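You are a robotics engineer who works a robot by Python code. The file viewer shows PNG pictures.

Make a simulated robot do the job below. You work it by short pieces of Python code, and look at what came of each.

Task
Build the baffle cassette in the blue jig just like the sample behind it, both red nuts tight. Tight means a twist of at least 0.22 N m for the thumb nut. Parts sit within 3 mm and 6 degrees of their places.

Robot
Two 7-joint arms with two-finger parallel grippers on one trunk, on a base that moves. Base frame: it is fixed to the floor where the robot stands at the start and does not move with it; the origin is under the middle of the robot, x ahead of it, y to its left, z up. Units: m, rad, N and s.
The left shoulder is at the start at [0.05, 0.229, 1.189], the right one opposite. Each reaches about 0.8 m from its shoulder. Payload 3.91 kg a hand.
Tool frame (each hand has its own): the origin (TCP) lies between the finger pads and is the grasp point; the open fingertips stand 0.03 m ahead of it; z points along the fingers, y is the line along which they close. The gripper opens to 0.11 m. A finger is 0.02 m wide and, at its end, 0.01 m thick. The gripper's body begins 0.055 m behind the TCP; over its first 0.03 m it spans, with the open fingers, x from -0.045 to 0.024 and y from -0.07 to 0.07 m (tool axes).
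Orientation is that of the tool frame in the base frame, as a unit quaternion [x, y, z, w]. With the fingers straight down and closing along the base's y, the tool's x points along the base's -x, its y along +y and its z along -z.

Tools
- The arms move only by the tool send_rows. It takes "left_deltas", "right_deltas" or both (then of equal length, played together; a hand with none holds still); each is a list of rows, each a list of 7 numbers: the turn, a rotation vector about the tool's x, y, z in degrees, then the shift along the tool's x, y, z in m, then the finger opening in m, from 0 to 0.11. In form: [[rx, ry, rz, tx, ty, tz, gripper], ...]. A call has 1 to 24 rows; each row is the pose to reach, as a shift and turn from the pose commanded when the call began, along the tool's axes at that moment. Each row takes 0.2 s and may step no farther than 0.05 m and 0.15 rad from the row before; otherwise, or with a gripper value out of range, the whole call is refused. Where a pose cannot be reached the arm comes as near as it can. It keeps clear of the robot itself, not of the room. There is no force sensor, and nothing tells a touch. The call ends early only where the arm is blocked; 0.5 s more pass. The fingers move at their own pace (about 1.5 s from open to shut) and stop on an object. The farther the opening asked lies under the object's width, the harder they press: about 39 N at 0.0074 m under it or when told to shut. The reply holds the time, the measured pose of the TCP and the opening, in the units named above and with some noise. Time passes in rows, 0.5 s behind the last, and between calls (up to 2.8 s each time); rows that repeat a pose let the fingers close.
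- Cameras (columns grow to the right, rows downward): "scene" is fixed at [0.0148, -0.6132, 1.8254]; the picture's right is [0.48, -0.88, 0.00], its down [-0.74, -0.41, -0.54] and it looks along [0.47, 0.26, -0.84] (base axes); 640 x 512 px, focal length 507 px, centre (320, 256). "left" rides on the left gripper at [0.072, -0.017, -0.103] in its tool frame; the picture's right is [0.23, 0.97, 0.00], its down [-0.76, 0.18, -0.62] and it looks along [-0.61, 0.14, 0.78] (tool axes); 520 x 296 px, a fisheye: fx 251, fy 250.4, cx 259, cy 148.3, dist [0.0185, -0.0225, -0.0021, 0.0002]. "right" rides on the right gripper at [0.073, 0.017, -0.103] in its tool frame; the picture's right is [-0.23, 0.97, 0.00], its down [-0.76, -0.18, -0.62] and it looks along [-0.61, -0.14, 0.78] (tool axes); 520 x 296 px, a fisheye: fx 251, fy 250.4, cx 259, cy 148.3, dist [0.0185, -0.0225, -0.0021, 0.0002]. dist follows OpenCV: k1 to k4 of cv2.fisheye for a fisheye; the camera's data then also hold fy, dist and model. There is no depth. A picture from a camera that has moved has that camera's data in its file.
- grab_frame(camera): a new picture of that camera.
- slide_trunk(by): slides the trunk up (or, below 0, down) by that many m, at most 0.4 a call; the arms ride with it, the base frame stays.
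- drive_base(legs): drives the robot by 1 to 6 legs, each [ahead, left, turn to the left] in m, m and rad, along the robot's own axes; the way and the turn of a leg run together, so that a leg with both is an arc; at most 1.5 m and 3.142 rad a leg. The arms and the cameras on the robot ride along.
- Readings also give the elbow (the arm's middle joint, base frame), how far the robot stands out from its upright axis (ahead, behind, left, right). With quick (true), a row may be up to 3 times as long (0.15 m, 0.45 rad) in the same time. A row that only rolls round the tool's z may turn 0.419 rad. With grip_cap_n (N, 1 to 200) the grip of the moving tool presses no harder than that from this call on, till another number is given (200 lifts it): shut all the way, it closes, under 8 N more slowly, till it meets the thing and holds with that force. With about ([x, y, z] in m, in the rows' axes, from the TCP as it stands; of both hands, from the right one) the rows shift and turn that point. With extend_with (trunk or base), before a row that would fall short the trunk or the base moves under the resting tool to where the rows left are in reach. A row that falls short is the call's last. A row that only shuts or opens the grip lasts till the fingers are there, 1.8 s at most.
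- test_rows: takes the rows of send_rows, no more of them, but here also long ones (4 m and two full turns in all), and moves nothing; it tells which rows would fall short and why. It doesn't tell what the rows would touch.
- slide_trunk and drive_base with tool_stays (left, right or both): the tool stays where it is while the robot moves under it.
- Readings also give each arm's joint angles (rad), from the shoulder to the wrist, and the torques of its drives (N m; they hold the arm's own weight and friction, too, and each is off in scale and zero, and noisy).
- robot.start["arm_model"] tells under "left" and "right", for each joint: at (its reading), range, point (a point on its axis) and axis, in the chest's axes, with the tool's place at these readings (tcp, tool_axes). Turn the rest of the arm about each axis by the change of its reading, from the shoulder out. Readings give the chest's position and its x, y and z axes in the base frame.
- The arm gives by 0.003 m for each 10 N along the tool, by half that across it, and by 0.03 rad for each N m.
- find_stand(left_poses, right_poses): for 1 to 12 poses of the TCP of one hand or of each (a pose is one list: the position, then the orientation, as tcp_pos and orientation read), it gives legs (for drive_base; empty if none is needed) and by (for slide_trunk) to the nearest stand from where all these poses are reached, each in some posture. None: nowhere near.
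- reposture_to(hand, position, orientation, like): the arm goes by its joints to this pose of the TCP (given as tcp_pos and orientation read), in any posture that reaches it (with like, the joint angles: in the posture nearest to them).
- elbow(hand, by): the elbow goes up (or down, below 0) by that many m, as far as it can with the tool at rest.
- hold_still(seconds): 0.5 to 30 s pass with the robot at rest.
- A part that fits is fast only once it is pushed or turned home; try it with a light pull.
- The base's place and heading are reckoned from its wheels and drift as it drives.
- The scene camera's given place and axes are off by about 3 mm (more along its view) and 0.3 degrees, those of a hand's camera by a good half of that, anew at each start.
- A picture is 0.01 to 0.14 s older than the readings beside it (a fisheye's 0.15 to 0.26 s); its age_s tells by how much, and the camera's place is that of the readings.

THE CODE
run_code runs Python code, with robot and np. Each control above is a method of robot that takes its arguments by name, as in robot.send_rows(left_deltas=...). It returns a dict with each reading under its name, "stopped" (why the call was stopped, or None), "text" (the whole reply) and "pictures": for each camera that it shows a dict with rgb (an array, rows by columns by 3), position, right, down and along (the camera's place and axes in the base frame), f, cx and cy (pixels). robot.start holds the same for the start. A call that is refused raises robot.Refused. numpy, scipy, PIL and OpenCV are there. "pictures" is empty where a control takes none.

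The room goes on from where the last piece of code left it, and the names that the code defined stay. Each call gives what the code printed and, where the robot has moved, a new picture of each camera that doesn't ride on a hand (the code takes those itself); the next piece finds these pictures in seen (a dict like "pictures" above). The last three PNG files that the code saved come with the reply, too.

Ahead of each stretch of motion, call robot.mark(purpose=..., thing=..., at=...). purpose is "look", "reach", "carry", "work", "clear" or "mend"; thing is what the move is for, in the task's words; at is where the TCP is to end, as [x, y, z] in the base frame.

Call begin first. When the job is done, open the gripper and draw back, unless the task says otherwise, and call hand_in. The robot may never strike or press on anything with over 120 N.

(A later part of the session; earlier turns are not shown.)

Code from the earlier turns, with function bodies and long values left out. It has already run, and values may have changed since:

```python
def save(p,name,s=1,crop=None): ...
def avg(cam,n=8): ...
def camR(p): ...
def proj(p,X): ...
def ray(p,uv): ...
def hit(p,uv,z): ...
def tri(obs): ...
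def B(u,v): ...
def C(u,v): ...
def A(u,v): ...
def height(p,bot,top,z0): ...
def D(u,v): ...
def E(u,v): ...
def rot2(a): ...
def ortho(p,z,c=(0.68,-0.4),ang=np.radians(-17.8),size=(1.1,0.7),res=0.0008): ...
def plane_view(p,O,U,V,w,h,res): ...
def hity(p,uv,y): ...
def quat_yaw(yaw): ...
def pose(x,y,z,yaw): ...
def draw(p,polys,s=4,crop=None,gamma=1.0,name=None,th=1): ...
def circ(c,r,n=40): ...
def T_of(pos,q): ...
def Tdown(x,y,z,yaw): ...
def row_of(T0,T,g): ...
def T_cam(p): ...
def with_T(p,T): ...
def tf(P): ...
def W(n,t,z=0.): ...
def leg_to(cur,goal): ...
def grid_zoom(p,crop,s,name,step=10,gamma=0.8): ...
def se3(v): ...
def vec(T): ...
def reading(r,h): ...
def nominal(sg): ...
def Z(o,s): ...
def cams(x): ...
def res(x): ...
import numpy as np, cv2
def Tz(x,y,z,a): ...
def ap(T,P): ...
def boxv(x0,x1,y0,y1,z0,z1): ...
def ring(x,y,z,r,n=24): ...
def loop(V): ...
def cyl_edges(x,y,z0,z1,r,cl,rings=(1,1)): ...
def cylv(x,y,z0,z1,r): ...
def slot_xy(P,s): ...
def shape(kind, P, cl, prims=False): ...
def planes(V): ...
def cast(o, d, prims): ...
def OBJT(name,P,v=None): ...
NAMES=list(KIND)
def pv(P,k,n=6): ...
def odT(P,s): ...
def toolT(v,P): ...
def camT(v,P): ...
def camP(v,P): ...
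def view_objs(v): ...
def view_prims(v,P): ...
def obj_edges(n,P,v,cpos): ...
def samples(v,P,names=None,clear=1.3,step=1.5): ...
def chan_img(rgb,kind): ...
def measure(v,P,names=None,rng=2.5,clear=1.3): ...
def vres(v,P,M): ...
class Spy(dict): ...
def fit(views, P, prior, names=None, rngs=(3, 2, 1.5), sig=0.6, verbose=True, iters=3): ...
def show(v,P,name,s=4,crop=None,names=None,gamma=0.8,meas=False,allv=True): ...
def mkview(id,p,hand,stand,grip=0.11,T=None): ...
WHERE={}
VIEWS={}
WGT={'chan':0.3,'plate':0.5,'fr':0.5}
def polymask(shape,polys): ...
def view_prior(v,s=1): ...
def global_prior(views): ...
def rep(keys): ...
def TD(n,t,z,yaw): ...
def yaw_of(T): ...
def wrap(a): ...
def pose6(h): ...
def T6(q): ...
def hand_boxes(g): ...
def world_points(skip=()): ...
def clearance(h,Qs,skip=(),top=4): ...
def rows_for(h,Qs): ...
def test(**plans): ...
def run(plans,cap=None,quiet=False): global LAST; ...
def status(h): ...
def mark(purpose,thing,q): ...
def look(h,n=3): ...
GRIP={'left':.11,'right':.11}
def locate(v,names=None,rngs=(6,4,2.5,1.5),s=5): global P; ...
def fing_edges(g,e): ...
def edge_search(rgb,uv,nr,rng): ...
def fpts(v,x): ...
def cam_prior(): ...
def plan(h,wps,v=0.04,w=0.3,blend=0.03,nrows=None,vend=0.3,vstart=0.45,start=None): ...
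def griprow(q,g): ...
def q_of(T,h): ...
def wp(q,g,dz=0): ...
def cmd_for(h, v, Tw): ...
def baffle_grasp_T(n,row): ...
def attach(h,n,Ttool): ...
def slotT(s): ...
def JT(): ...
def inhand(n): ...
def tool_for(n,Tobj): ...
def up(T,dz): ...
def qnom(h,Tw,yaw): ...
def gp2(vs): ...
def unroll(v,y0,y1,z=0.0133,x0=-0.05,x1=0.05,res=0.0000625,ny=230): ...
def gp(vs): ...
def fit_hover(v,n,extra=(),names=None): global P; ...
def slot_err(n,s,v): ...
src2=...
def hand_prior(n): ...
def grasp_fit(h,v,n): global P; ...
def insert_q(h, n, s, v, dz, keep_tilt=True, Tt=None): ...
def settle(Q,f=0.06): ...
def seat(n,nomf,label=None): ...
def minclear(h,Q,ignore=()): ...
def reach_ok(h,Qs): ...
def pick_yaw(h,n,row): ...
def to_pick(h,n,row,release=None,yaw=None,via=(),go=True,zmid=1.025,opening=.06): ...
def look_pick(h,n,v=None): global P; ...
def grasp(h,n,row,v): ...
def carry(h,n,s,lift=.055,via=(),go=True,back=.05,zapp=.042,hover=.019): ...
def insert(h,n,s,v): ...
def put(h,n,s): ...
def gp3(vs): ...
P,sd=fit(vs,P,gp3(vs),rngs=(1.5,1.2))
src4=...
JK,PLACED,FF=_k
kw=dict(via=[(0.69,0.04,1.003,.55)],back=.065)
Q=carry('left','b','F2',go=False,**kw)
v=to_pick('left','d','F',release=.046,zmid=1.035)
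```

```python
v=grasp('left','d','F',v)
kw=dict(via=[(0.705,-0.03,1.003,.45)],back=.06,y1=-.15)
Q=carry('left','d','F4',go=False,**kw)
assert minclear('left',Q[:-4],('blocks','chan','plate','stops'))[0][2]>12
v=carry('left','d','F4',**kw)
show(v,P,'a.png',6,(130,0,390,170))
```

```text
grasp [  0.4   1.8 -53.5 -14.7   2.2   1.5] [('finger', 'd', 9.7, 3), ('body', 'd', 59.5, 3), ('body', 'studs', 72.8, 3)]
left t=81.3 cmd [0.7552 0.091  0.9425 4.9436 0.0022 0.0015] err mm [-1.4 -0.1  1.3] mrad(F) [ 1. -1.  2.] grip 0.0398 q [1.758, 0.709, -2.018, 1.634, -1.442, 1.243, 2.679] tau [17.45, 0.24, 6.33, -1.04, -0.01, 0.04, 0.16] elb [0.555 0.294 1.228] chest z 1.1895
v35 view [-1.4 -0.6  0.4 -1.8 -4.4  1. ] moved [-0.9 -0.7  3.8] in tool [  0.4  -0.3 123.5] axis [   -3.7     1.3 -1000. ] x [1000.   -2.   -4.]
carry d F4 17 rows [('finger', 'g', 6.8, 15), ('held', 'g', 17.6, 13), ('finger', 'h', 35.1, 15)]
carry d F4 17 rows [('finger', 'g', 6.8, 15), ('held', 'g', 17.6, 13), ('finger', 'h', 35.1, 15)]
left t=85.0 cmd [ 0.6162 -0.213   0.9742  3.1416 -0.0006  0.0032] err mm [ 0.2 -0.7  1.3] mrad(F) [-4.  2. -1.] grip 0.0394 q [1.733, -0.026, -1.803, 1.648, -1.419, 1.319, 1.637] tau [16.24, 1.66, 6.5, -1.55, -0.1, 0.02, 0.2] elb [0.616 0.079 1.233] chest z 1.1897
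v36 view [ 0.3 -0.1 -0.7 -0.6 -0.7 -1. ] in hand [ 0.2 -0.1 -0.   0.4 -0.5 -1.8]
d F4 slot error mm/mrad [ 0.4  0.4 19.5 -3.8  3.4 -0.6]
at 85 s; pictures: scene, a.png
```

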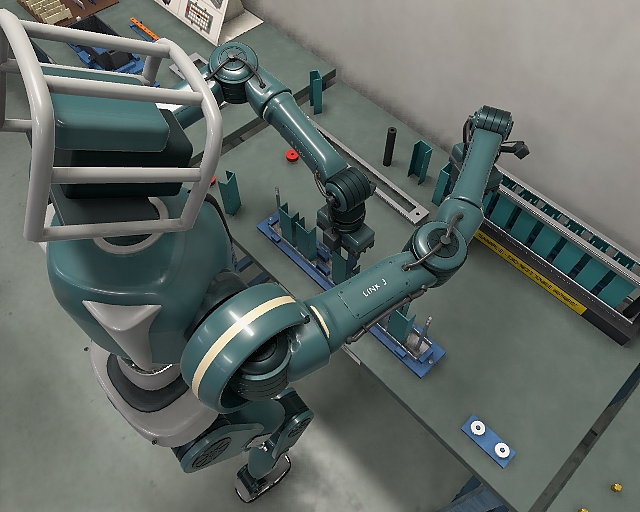

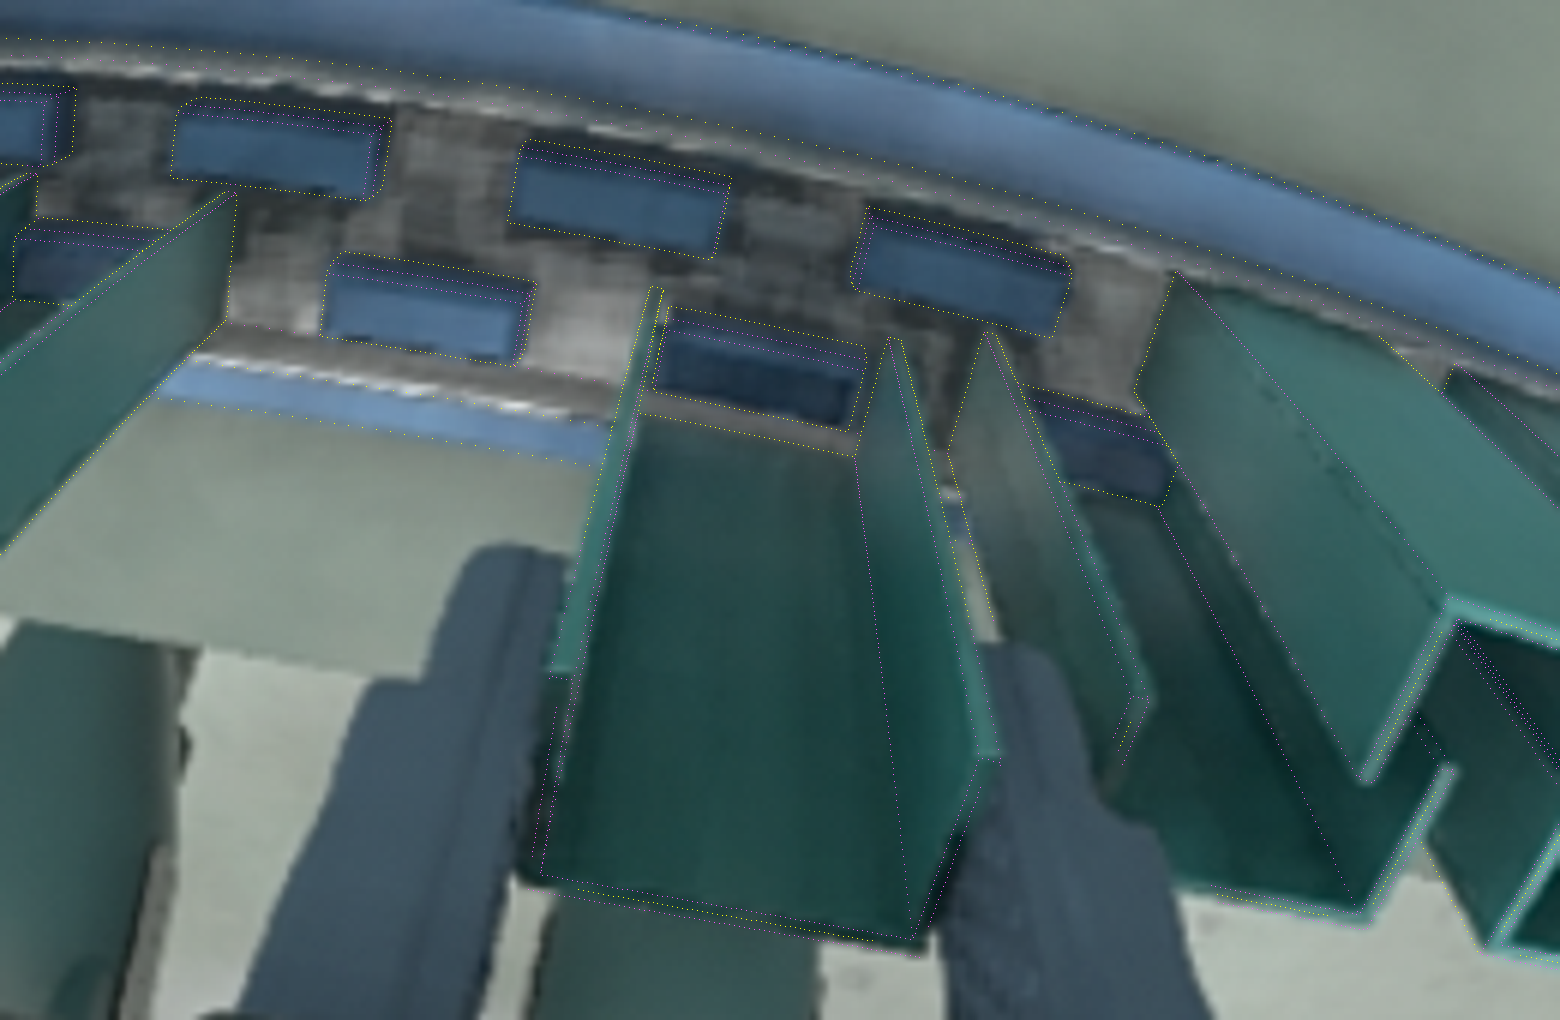

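```python
v=insert('left','d','F4',v); im1=show(v,P,'a.png',5,(130,0,390,170))
put('left','d','F4')
v=to_pick('left','a','B',release=.0445,zmid=1.035)
show(v,P,'b.png',3); va=v
```

```text
left t=86.2 cmd [ 0.6155 -0.2137  0.9547  3.1421  0.0021  0.0008] err mm [ 0.3 -0.9  2.5] mrad(F) [ 0. -2. -1.] grip 0.0394 q [1.707, -0.042, -1.833, 1.639, -1.45, 1.299, 1.648] tau [13.93, 1.35, 5.28, -1.39, -0.19, -0.04, 0.24] elb [0.615 0.074 1.226] chest z 1.1898
v37 pose offset [ 0.2 -0.6 -1.6 -0.6 -1.2 -1. ]
d F4 slot error mm/mrad [ 0.4  0.4  2.7  3.  -2.5 -0.2]
held residual 0.33
Traceback (most recent call last):
  File "code53", line 2, in <module>
    v=insert('left','d','F4',v); im1=show(v,P,'a.png',5,(130,0,390,170))
AssertionError: [ 0.4325  0.3854  2.704   3.0246 -2.4838 -0.1823]
at 86 s; pictures: scene
```

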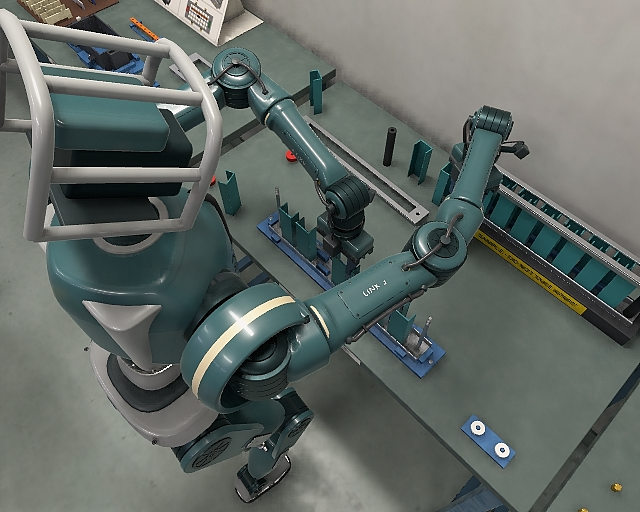

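```python
v=VIEWS['v37']; show(v,P,'a.png',8,(170,20,370,180),gamma=.7)
v=look('left');locate(v,[x for x in NAMES if x!='d'],(3.5,2,1.3),3);slot_err('d','F4',v)
for k in ('v29','v33','v37'): print(k,toolT(VIEWS[k],P)[:3,3],VIEWS[k]['cmd'][:3,3])
```

```text
v38 pose offset [ 0.2 -0.6 -1.6 -0.6 -1.2 -1. ]
d F4 slot error mm/mrad [ 0.4  0.4  2.7  3.  -2.5 -0.2]
v29 [ 0.6155 -0.0483  0.9616] [ 0.6151 -0.0464  0.9601]
v33 [ 0.6153 -0.1029  0.9591] [ 0.6148 -0.1011  0.9562]
v37 [ 0.6161 -0.2147  0.9591] [ 0.6155 -0.2137  0.9547]
at 86 s; pictures: a.png
```

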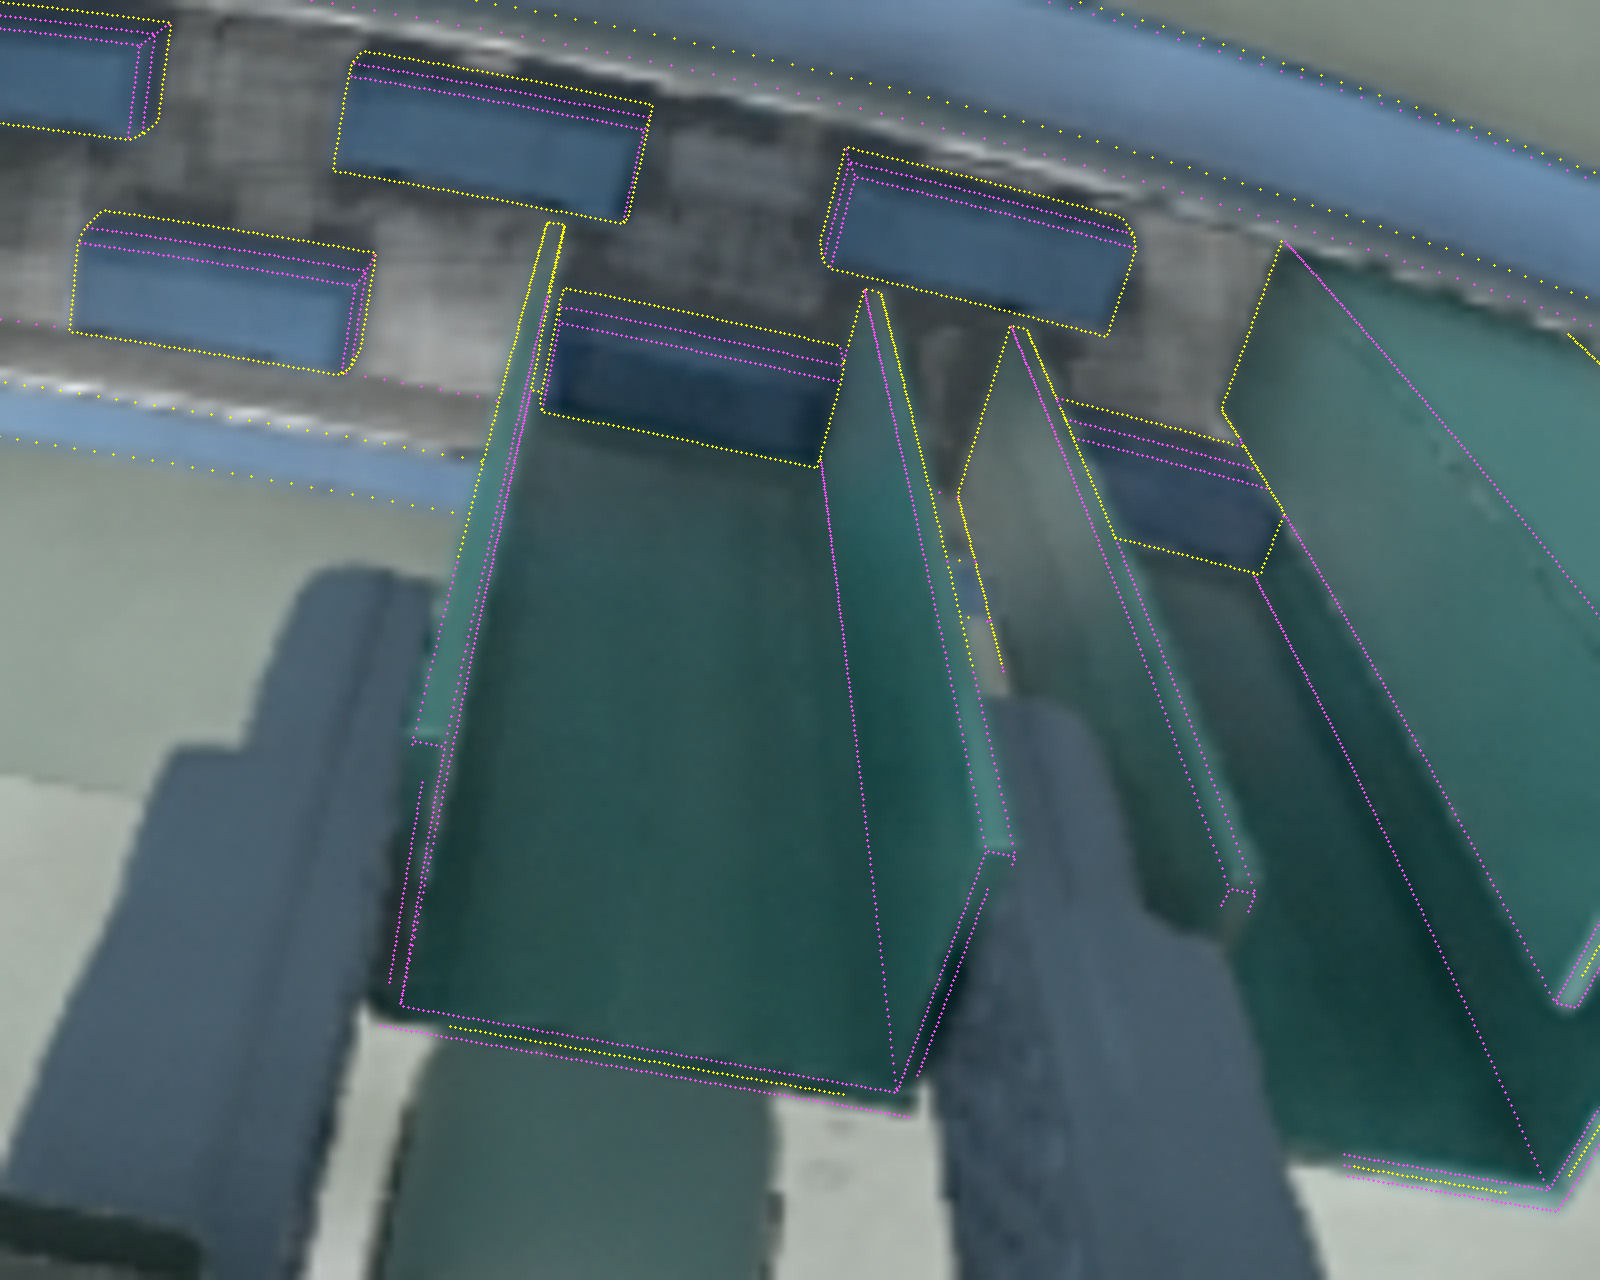

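```python
LAST=robot.hold_still(seconds=0.5); status('left')
v=look('left');locate(v,[x for x in NAMES if x!='d'],(3.5,2,1.3),3);slot_err('d','F4',v)
show(v,P,'a.png',8,(170,20,370,180),gamma=.7)
```

```text
left t=86.7 cmd [ 0.6155 -0.2137  0.9547  3.1421  0.0021  0.0008] err mm [ 0.3 -1.   2.5] mrad(F) [ 2. -2. -1.] grip 0.0394 q [1.707, -0.042, -1.833, 1.639, -1.45, 1.299, 1.648] tau [14.86, 1.6, 5.6, -1.01, -0.1, -0.04, 0.13] elb [0.615 0.074 1.226] chest z 1.1898
v39 pose offset [ 0.1 -0.5  0.4 -0.4 -1.6 -1.4]
d F4 slot error mm/mrad [ 0.3  0.3  0.7  4.3 -2.1  0.3]
at 87 s; pictures: scene, a.png
```

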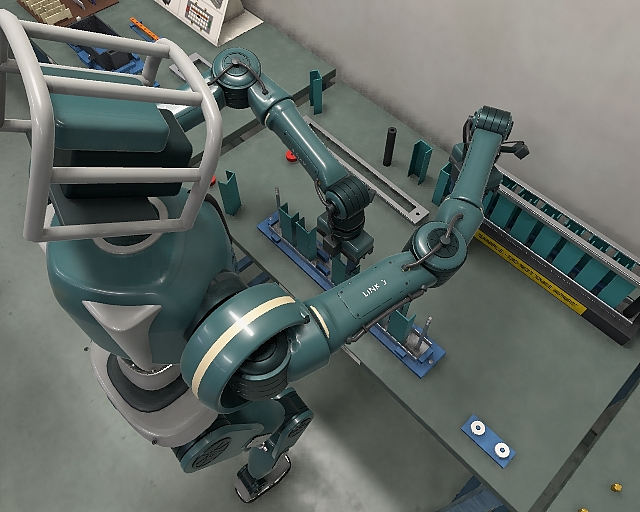

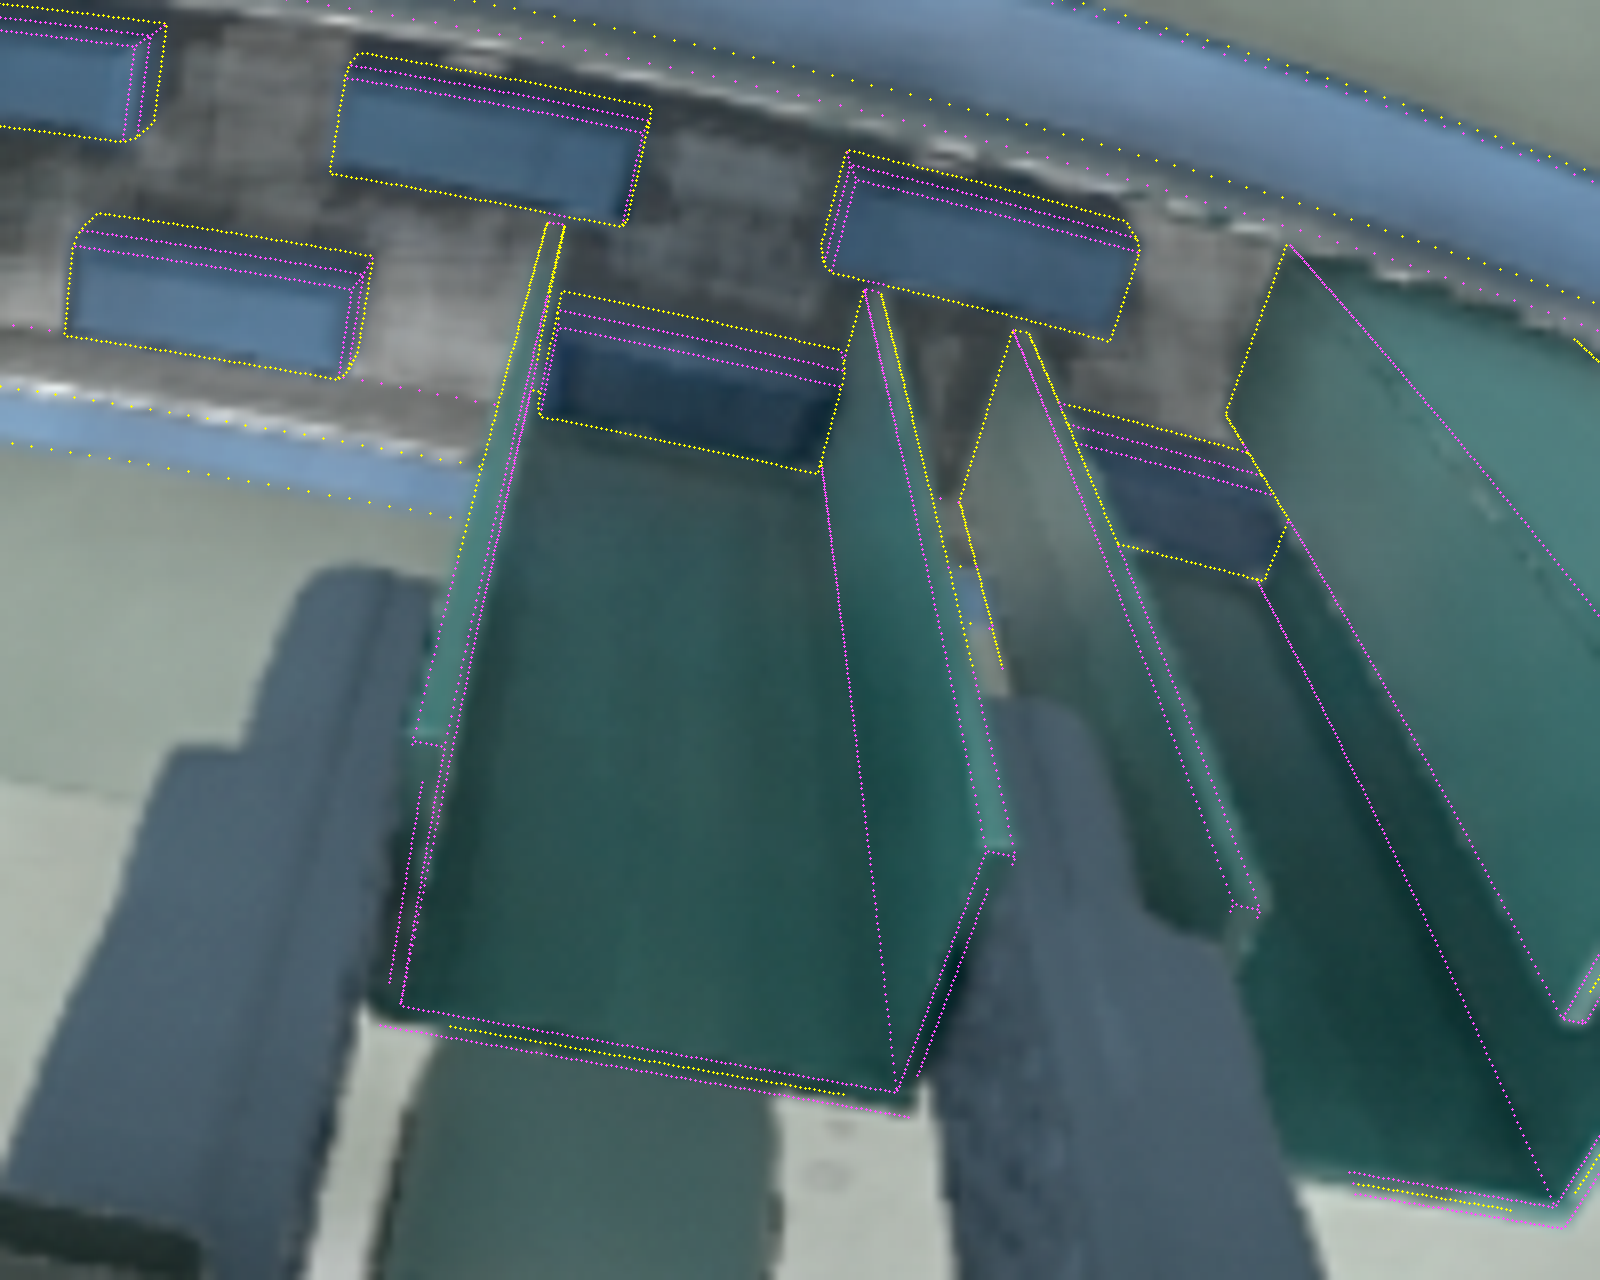

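```python
src4=src4.replace("for dz in(hz,hz-.0025,.007,.002,0)]","for dz in(hz,hz-.0025,.0065,.0012,.0005)]").replace("assert abs(e[2])<1.5","assert abs(e[2])<2.5")
_k=(JK,PLACED,FF);exec(src4);JK,PLACED,FF=_k
put('left','d','F4')
va=to_pick('left','a','B',release=.0445,zmid=1.035)
show(va,P,'b.png',3)
```

```text
to a 14 rows [('finger', 'g', 3.6, 0), ('finger', 'studs', 27.7, 7), ('finger', 'a', 29.9, 13)]
left t=90.4 cmd [0.5802 0.1316 0.996  1.976  0.     0.    ] err mm [-2.3  0.3  0.1] mrad(F) [-4. -0.  2.] grip 0.0597 q [1.758, 1.23, -1.792, 2.361, -1.559, 1.491, -0.04] tau [10.25, 0.22, 5.69, -0.29, 0.0, 0.06, 0.16] elb [0.434 0.394 1.21 ] chest z 1.1903
v40 view [ 1.7  0.4 -0.9 -4.1  0.6 -0.1] a moved [-0.4 -0.4  5.7] pts 127 med 0.11
at 90 s; pictures: scene, b.png
```

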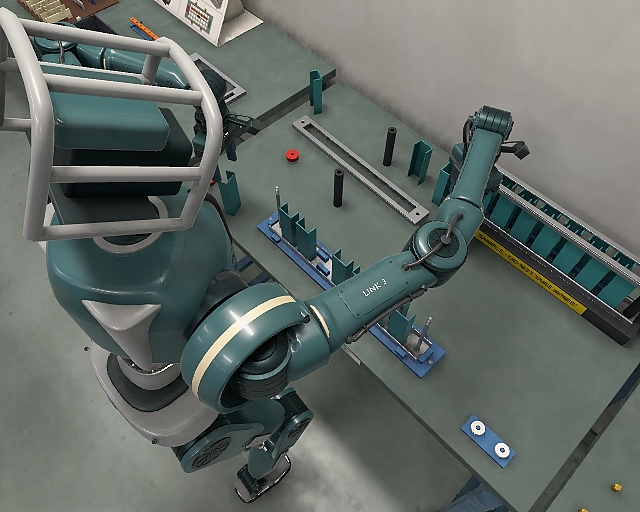

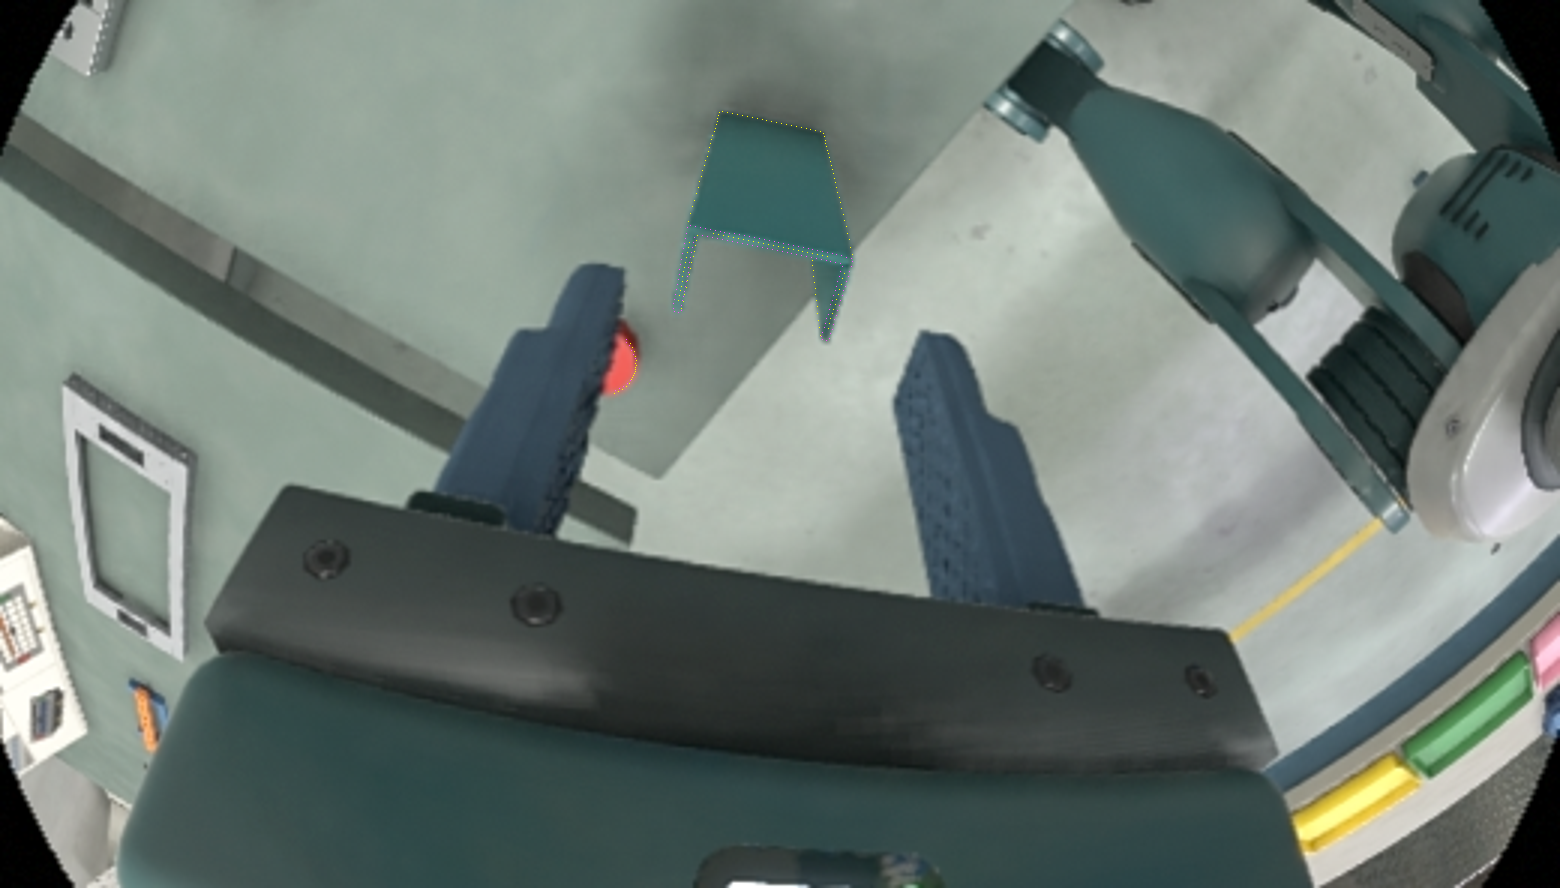

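```python
v=grasp('left','a','B',va)
kw=dict(via=[(0.69,0.04,1.003,.6)],back=.055,y1=.1)
Q=carry('left','a','B1',go=False,**kw)
assert minclear('left',Q[:-5],('blocks','chan','plate','stops'))[0][2]>12
v=carry('left','a','B1',**kw)
show(v,P,'a.png',6,(130,0,390,170))
```

```text
grasp [  0.6   1.8 -50.9   5.5   2.6  -1.6] [('finger', 'a', 8.5, 3), ('body', 'a', 62.1, 3), ('cam', 'studs', 62.9, 3)]
left t=92.7 cmd [ 0.5809  0.1334  0.9451  1.9815  0.0026 -0.0016] err mm [-1.3 -0.5 -0.2] mrad(F) [-2. -3.  3.] grip 0.0392 q [1.63, 1.215, -1.861, 2.34, -1.726, 1.388, -0.014] tau [10.24, 0.58, 5.37, 0.44, -0.11, 0.04, 0.14] elb [0.437 0.39  1.19 ] chest z 1.1903
v41 view [ 1.   0.8 -0.2 -5.5  1.1  0.2] moved [0.1 0.3 4.4] in tool [ -0.8  -0.4 126.9] axis [    1.3    -0.9 -1000. ] x [-1000.     1.    -1.]
carry a B1 13 rows [('held', 'b', 5.8, 11), ('held', 'c', 8.6, 12), ('finger', 'b', 8.8, 12)]
carry a B1 13 rows [('held', 'b', 5.8, 11), ('held', 'c', 8.6, 12), ('finger', 'b', 8.8, 12)]
left t=95.6 cmd [ 0.6349 -0.0745  0.9773  3.1436  0.0037 -0.0033] err mm [-0.5  0.7 -0.1] mrad(F) [-5.  1.  1.] grip 0.0392 q [1.696, 0.429, -1.78, 1.965, -1.527, 1.382, 1.525] tau [16.13, 1.49, 6.33, -0.62, -0.11, -0.01, 0.13] elb [0.597 0.218 1.222] chest z 1.1902
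v42 pose offset [-0.2  2.3 -1.   0.5 -2.9 -1.3]
a B1 slot error mm/mrad [ 1.2  1.1 18.7  0.7 -2.7  2. ]
at 96 s; pictures: scene, a.png
```

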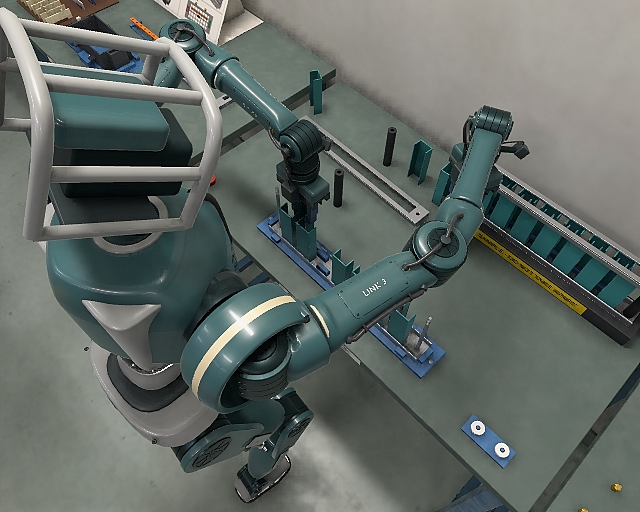

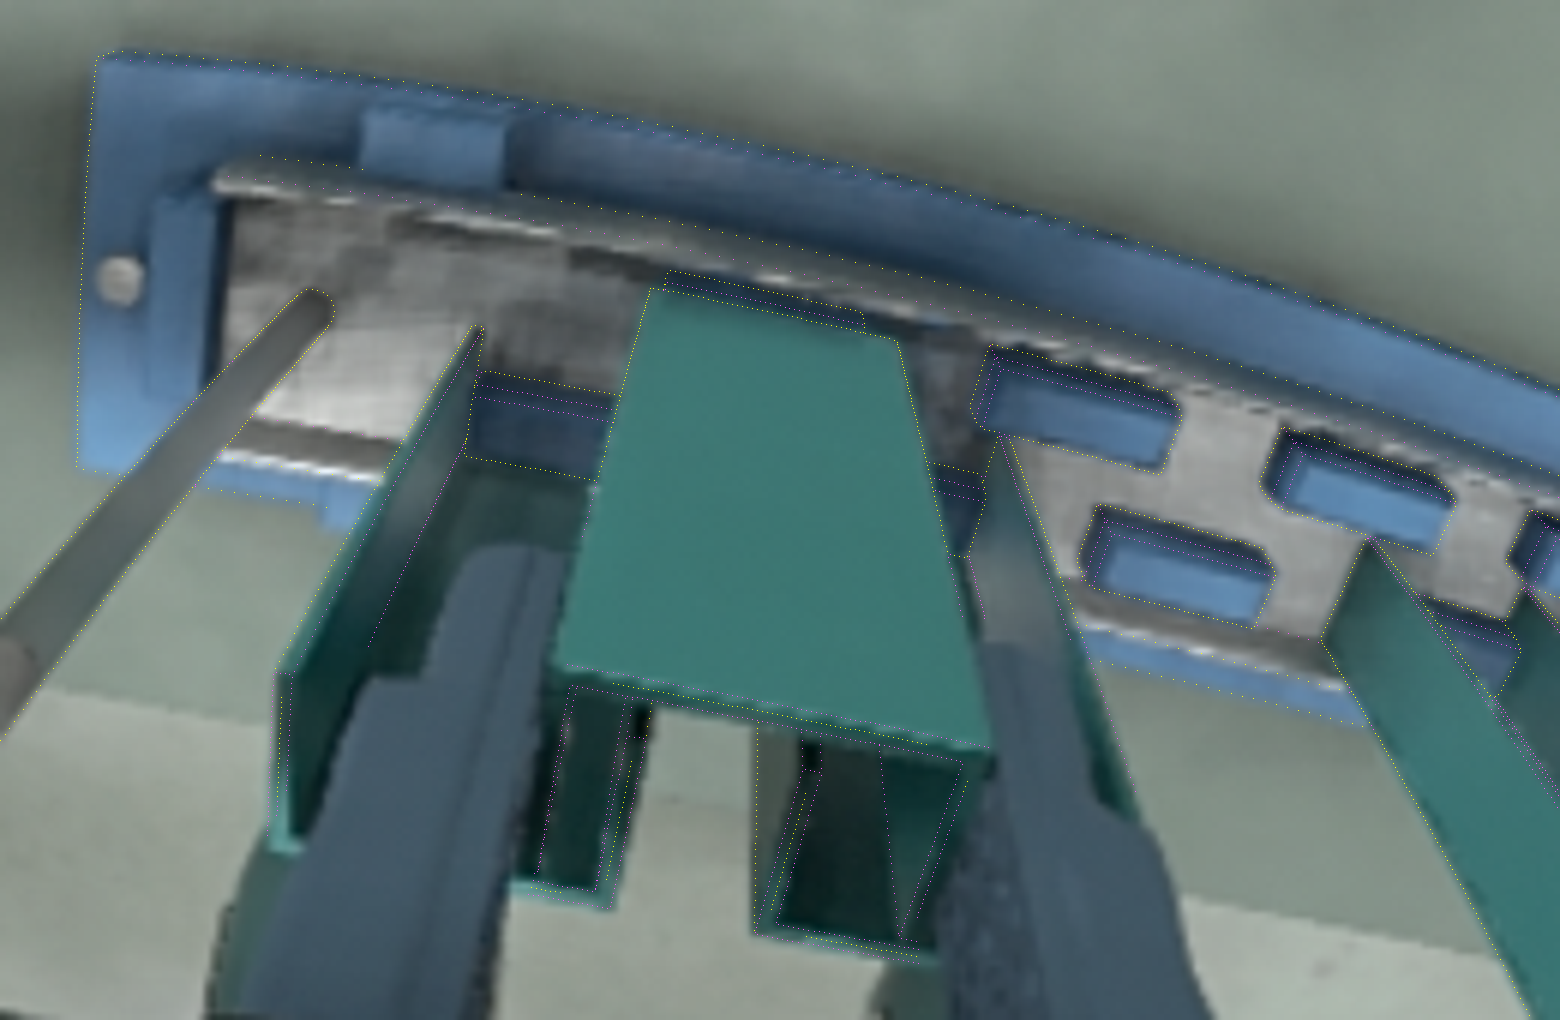

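```python
v=insert('left','a','B1',v); im1=show(v,P,'a.png',5,(130,0,390,170))
put('left','a','B1')
def leave(h,release,ws,purpose='reach',thing='baffle',go=True,rise=.06,zmid=1.03,thing0='baffle',skip=None):
    q0=np.r_[pose6(h),GRIP[h]];pre=griprow(q0,release);q0=pre[-1]
    Q=settle(plan(h,[(q0[0],q0[1],max(zmid,q0[2]+rise),q0[3],release,q0[4],q0[5])]+list(ws),start=q0,blend=.03))
    print('leave',len(Q),'rows',minclear(h,Q,[('finger',x) for x in list(PLACED)[-1:]]));reach_ok(h,Q)
    if not go: return Q
    mark('clear',thing0,q0);run({h:pre},quiet=True);mark(purpose,thing,Q[-1]);run({h:Q})
leave('left',.046,[(0.83,0.2,1.03,P['ea'],.06)])
vk=look_pick('right','k')
v=grasp('right','k','B',vk)
Q=carry('right','k','B4',go=False,back=.06)
```

```text
left t=96.9 cmd [ 0.6358 -0.0734  0.9591  3.1422  0.0041 -0.0052] err mm [-0.9 -1.5  1.2] mrad(F) [-6.  3.  3.] grip 0.0392 q [1.663, 0.426, -1.805, 1.957, -1.567, 1.358, 1.525] tau [15.97, 0.94, 6.25, -0.99, -0.15, 0.03, 0.15] elb [0.602 0.217 1.213] chest z 1.1902
v43 pose offset [ 0.5  0.  -0.3  0.1 -2.8 -1.5]
a B1 slot error mm/mrad [-0.6 -0.5  0.3  1.7 -2.6  1. ]
held residual 0.25
leave 13 rows [('finger', 'b', 6.8, 0), ('finger', 'c', 10.1, 0), ('finger', 'studs', 25.7, 2)]
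left t=100.4 cmd [0.83   0.2    1.03   2.6803 0.     0.    ] err mm [-0.7  0.7 -0.4] mrad(F) [0. 2. 3.] grip 0.0597 q [1.738, 0.754, -1.752, 1.187, -1.433, 1.557, -0.031] tau [19.04, -0.09, 6.04, -1.24, -0.11, 0.0, 0.18] elb [0.55  0.305 1.224] chest z 1.1861
v44 view [-1.2  1.   0.9  1.4 -1.1 -1.4] k moved [0.1 0.2 5.7] pts 140 med 0.12
grasp [  2.1   0.9 -49.4   4.2  -0.7  -1.1] [('finger', 'k', 9.1, 3), ('cam', 'sample', 22.6, 3), ('body', 'sample', 28.3, 3)]
right t=102.7 cmd [ 0.9006 -0.2939  0.9466 -3.4941 -0.0007 -0.0011] err mm [-1.5  0.1  0.5] mrad(F) [-1.  3. -3.] grip 0.0392 q [1.435, 0.19, -1.389, 0.592, -1.773, 1.546, 0.744] tau [18.45, -0.19, 3.15, 1.3, 0.06, -0.06, 0.01] elb [ 0.615 -0.388  1.146] chest z 1.1861
v45 view [-0.3  1.6 -1.8  1.1  2.5 -1.7] moved [ 0.1 -0.1 -4.3] in tool [  0.5   0.3 129.9] axis [    0.7     1.1 -1000. ] x [-1000.    -1.    -1.]
carry k B4 11 rows [('finger', 'h', 6.2, 10), ('held', 'd', 7.3, 8), ('held', 'g', 7.9, 10)]
at 103 s; pictures: scene, a.png
```

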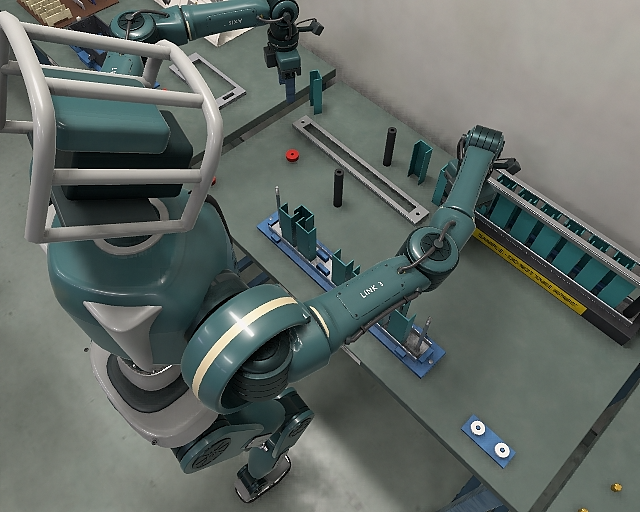

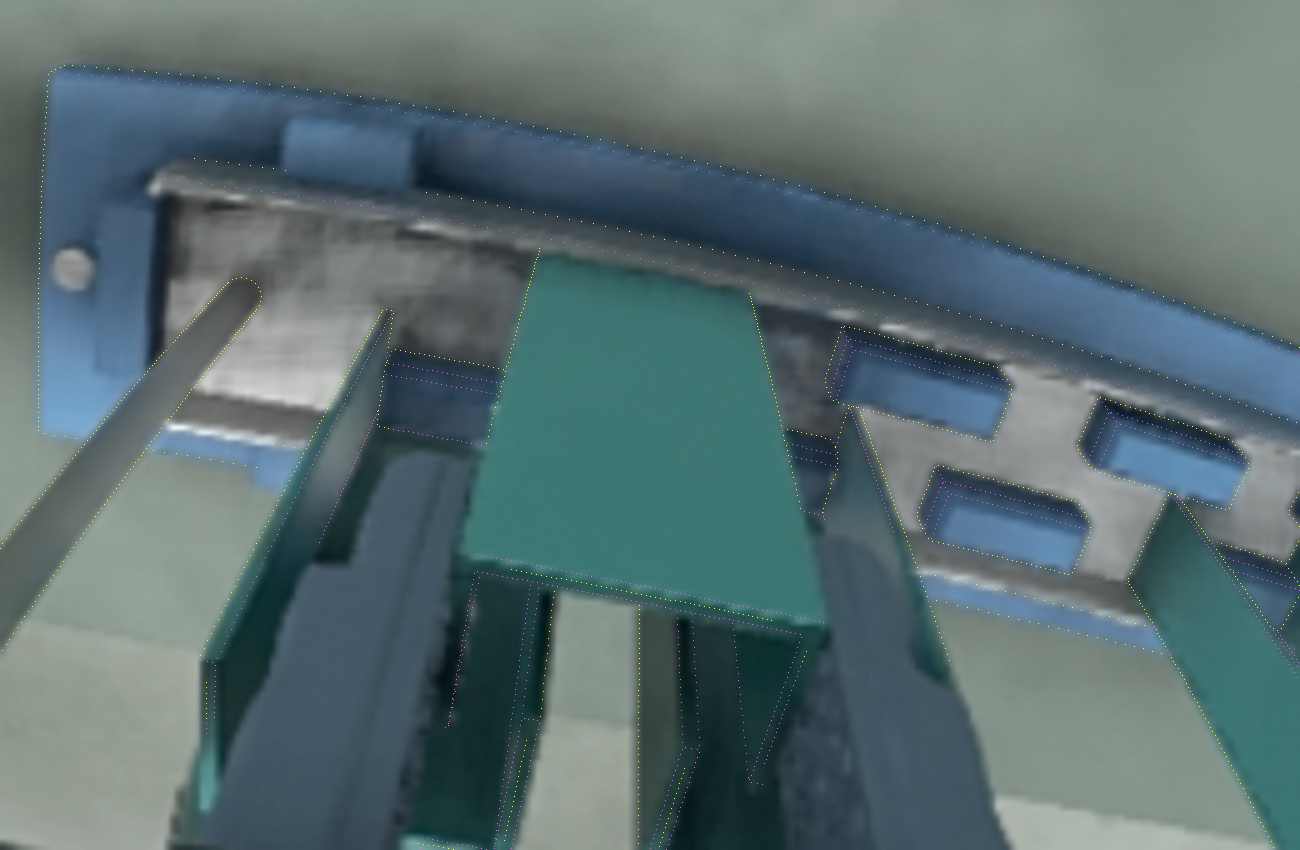

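```python
show(v,P,'a.png',3); show(v,P,'b.png',10,(190,20,330,160),gamma=.65)
```

```text
at 103 s; pictures: a.png, b.png
```

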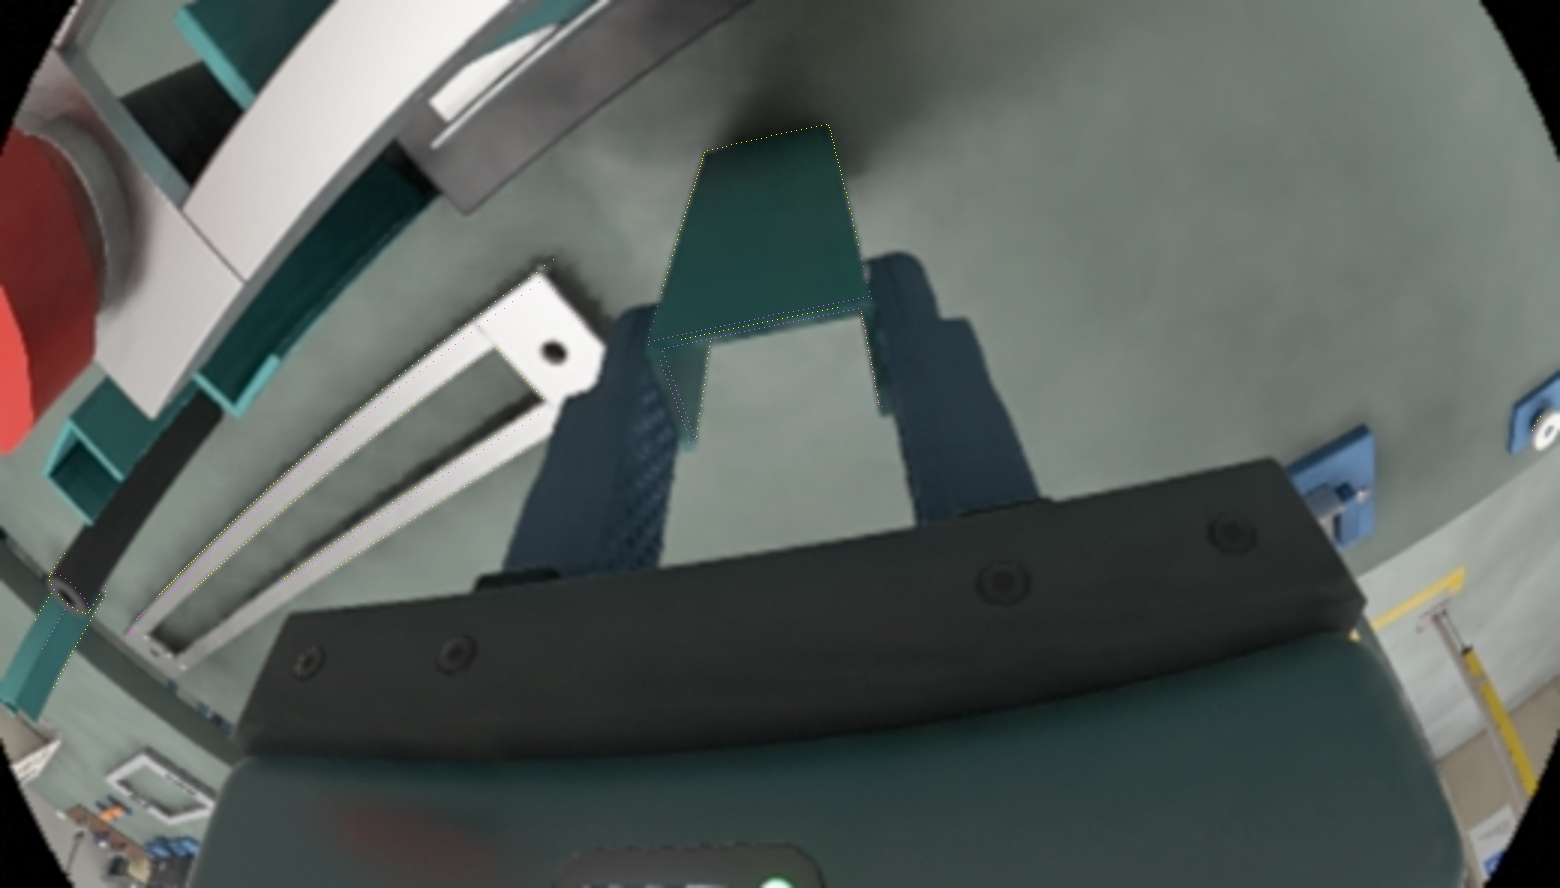

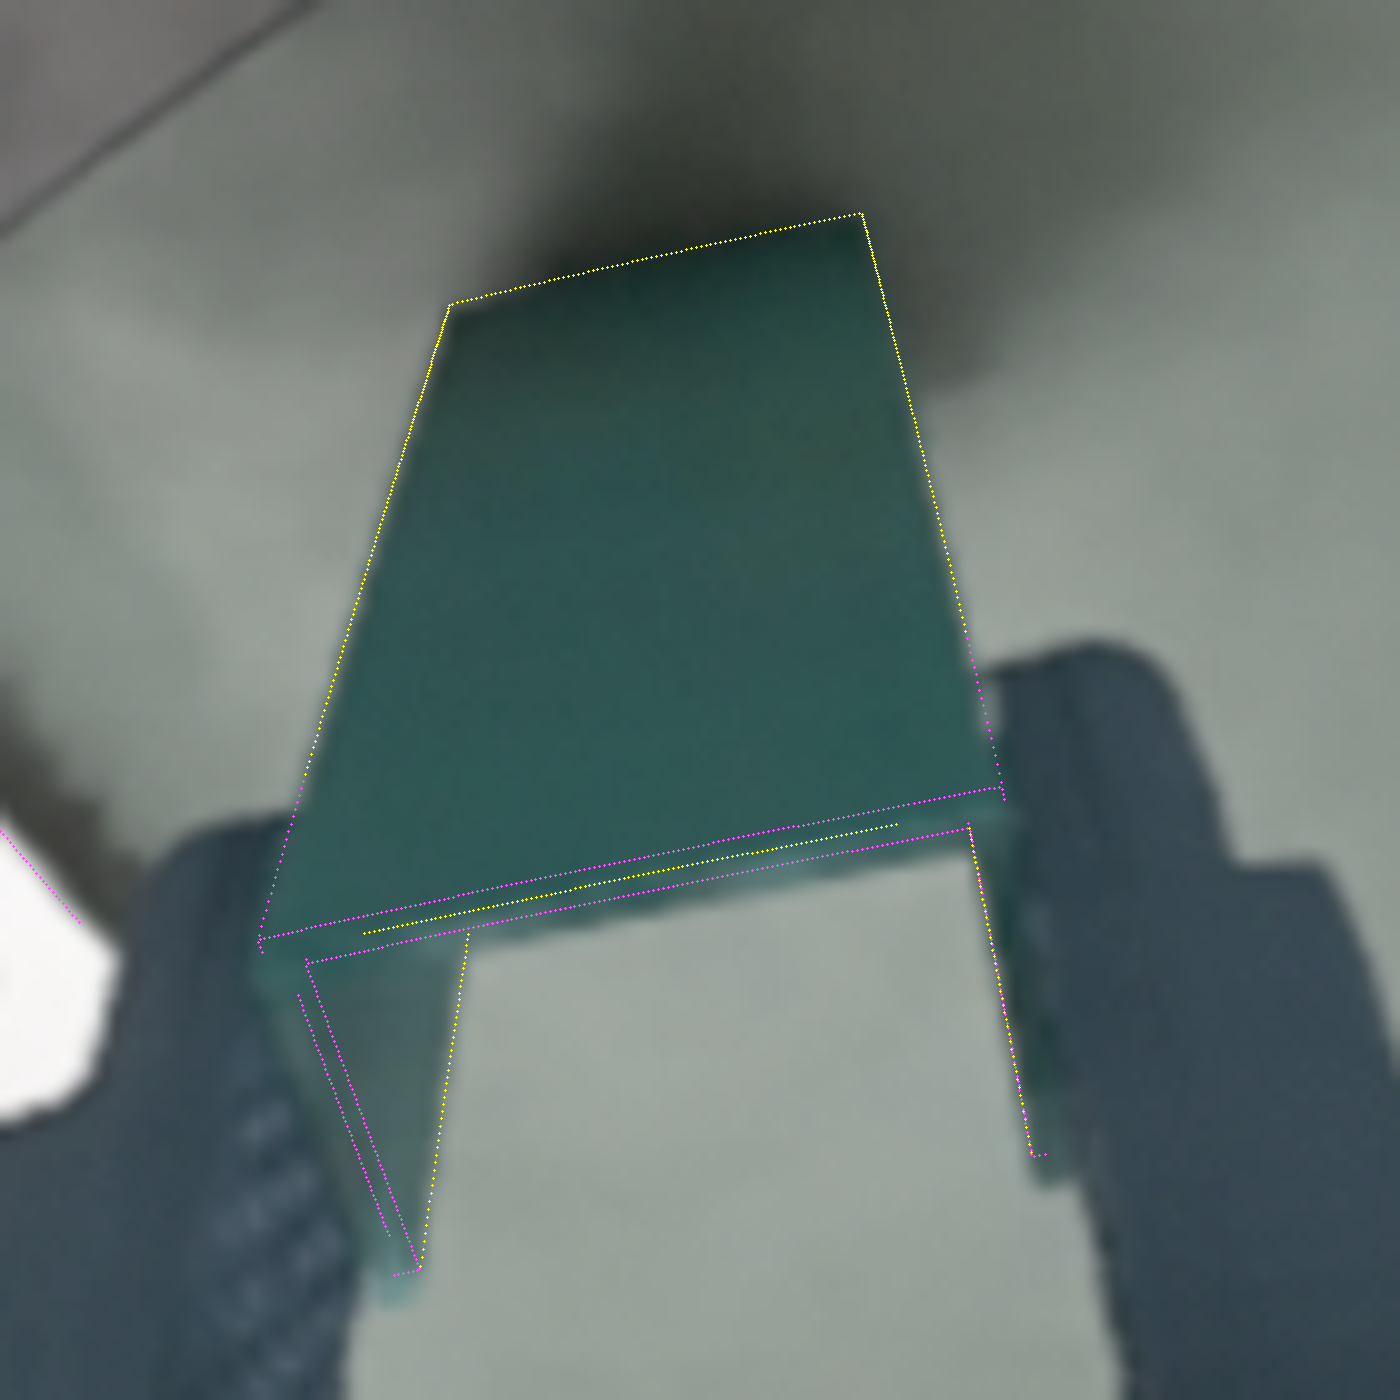

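```python
src2=src2.replace("good&=~((ei>=8)&(ei<16));","good&=~((ei>=8)&(ei<16)&(v.get('gripped')!=n));")
exec(src2)
def hand_prior(n):
    k=WHERE[n][2]; return {k+'0':(0,.0004),k+'1':(0,.0005),k+'2':(0,.0003),k+'3':(0,.003),k+'4':(0,.004),k+'5':(0,.008)}
WGT['fr']=0.0
for i in range(6): P[v['id']+'_%d'%i]=0.
grasp_fit('right',v,'k'); show(v,P,'b.png',8,(190,20,330,160),gamma=.65)
```

```text
v45 view [-0.3  1.1  0.5  3.8 -1.1 -2.2] moved [ 0.1  0.5 -3.5] in tool [  0.8   0.5 127.6] axis [   -3.     -1.7 -1000. ] x [-1000.    -0.     3.]
at 103 s; pictures: b.png
```

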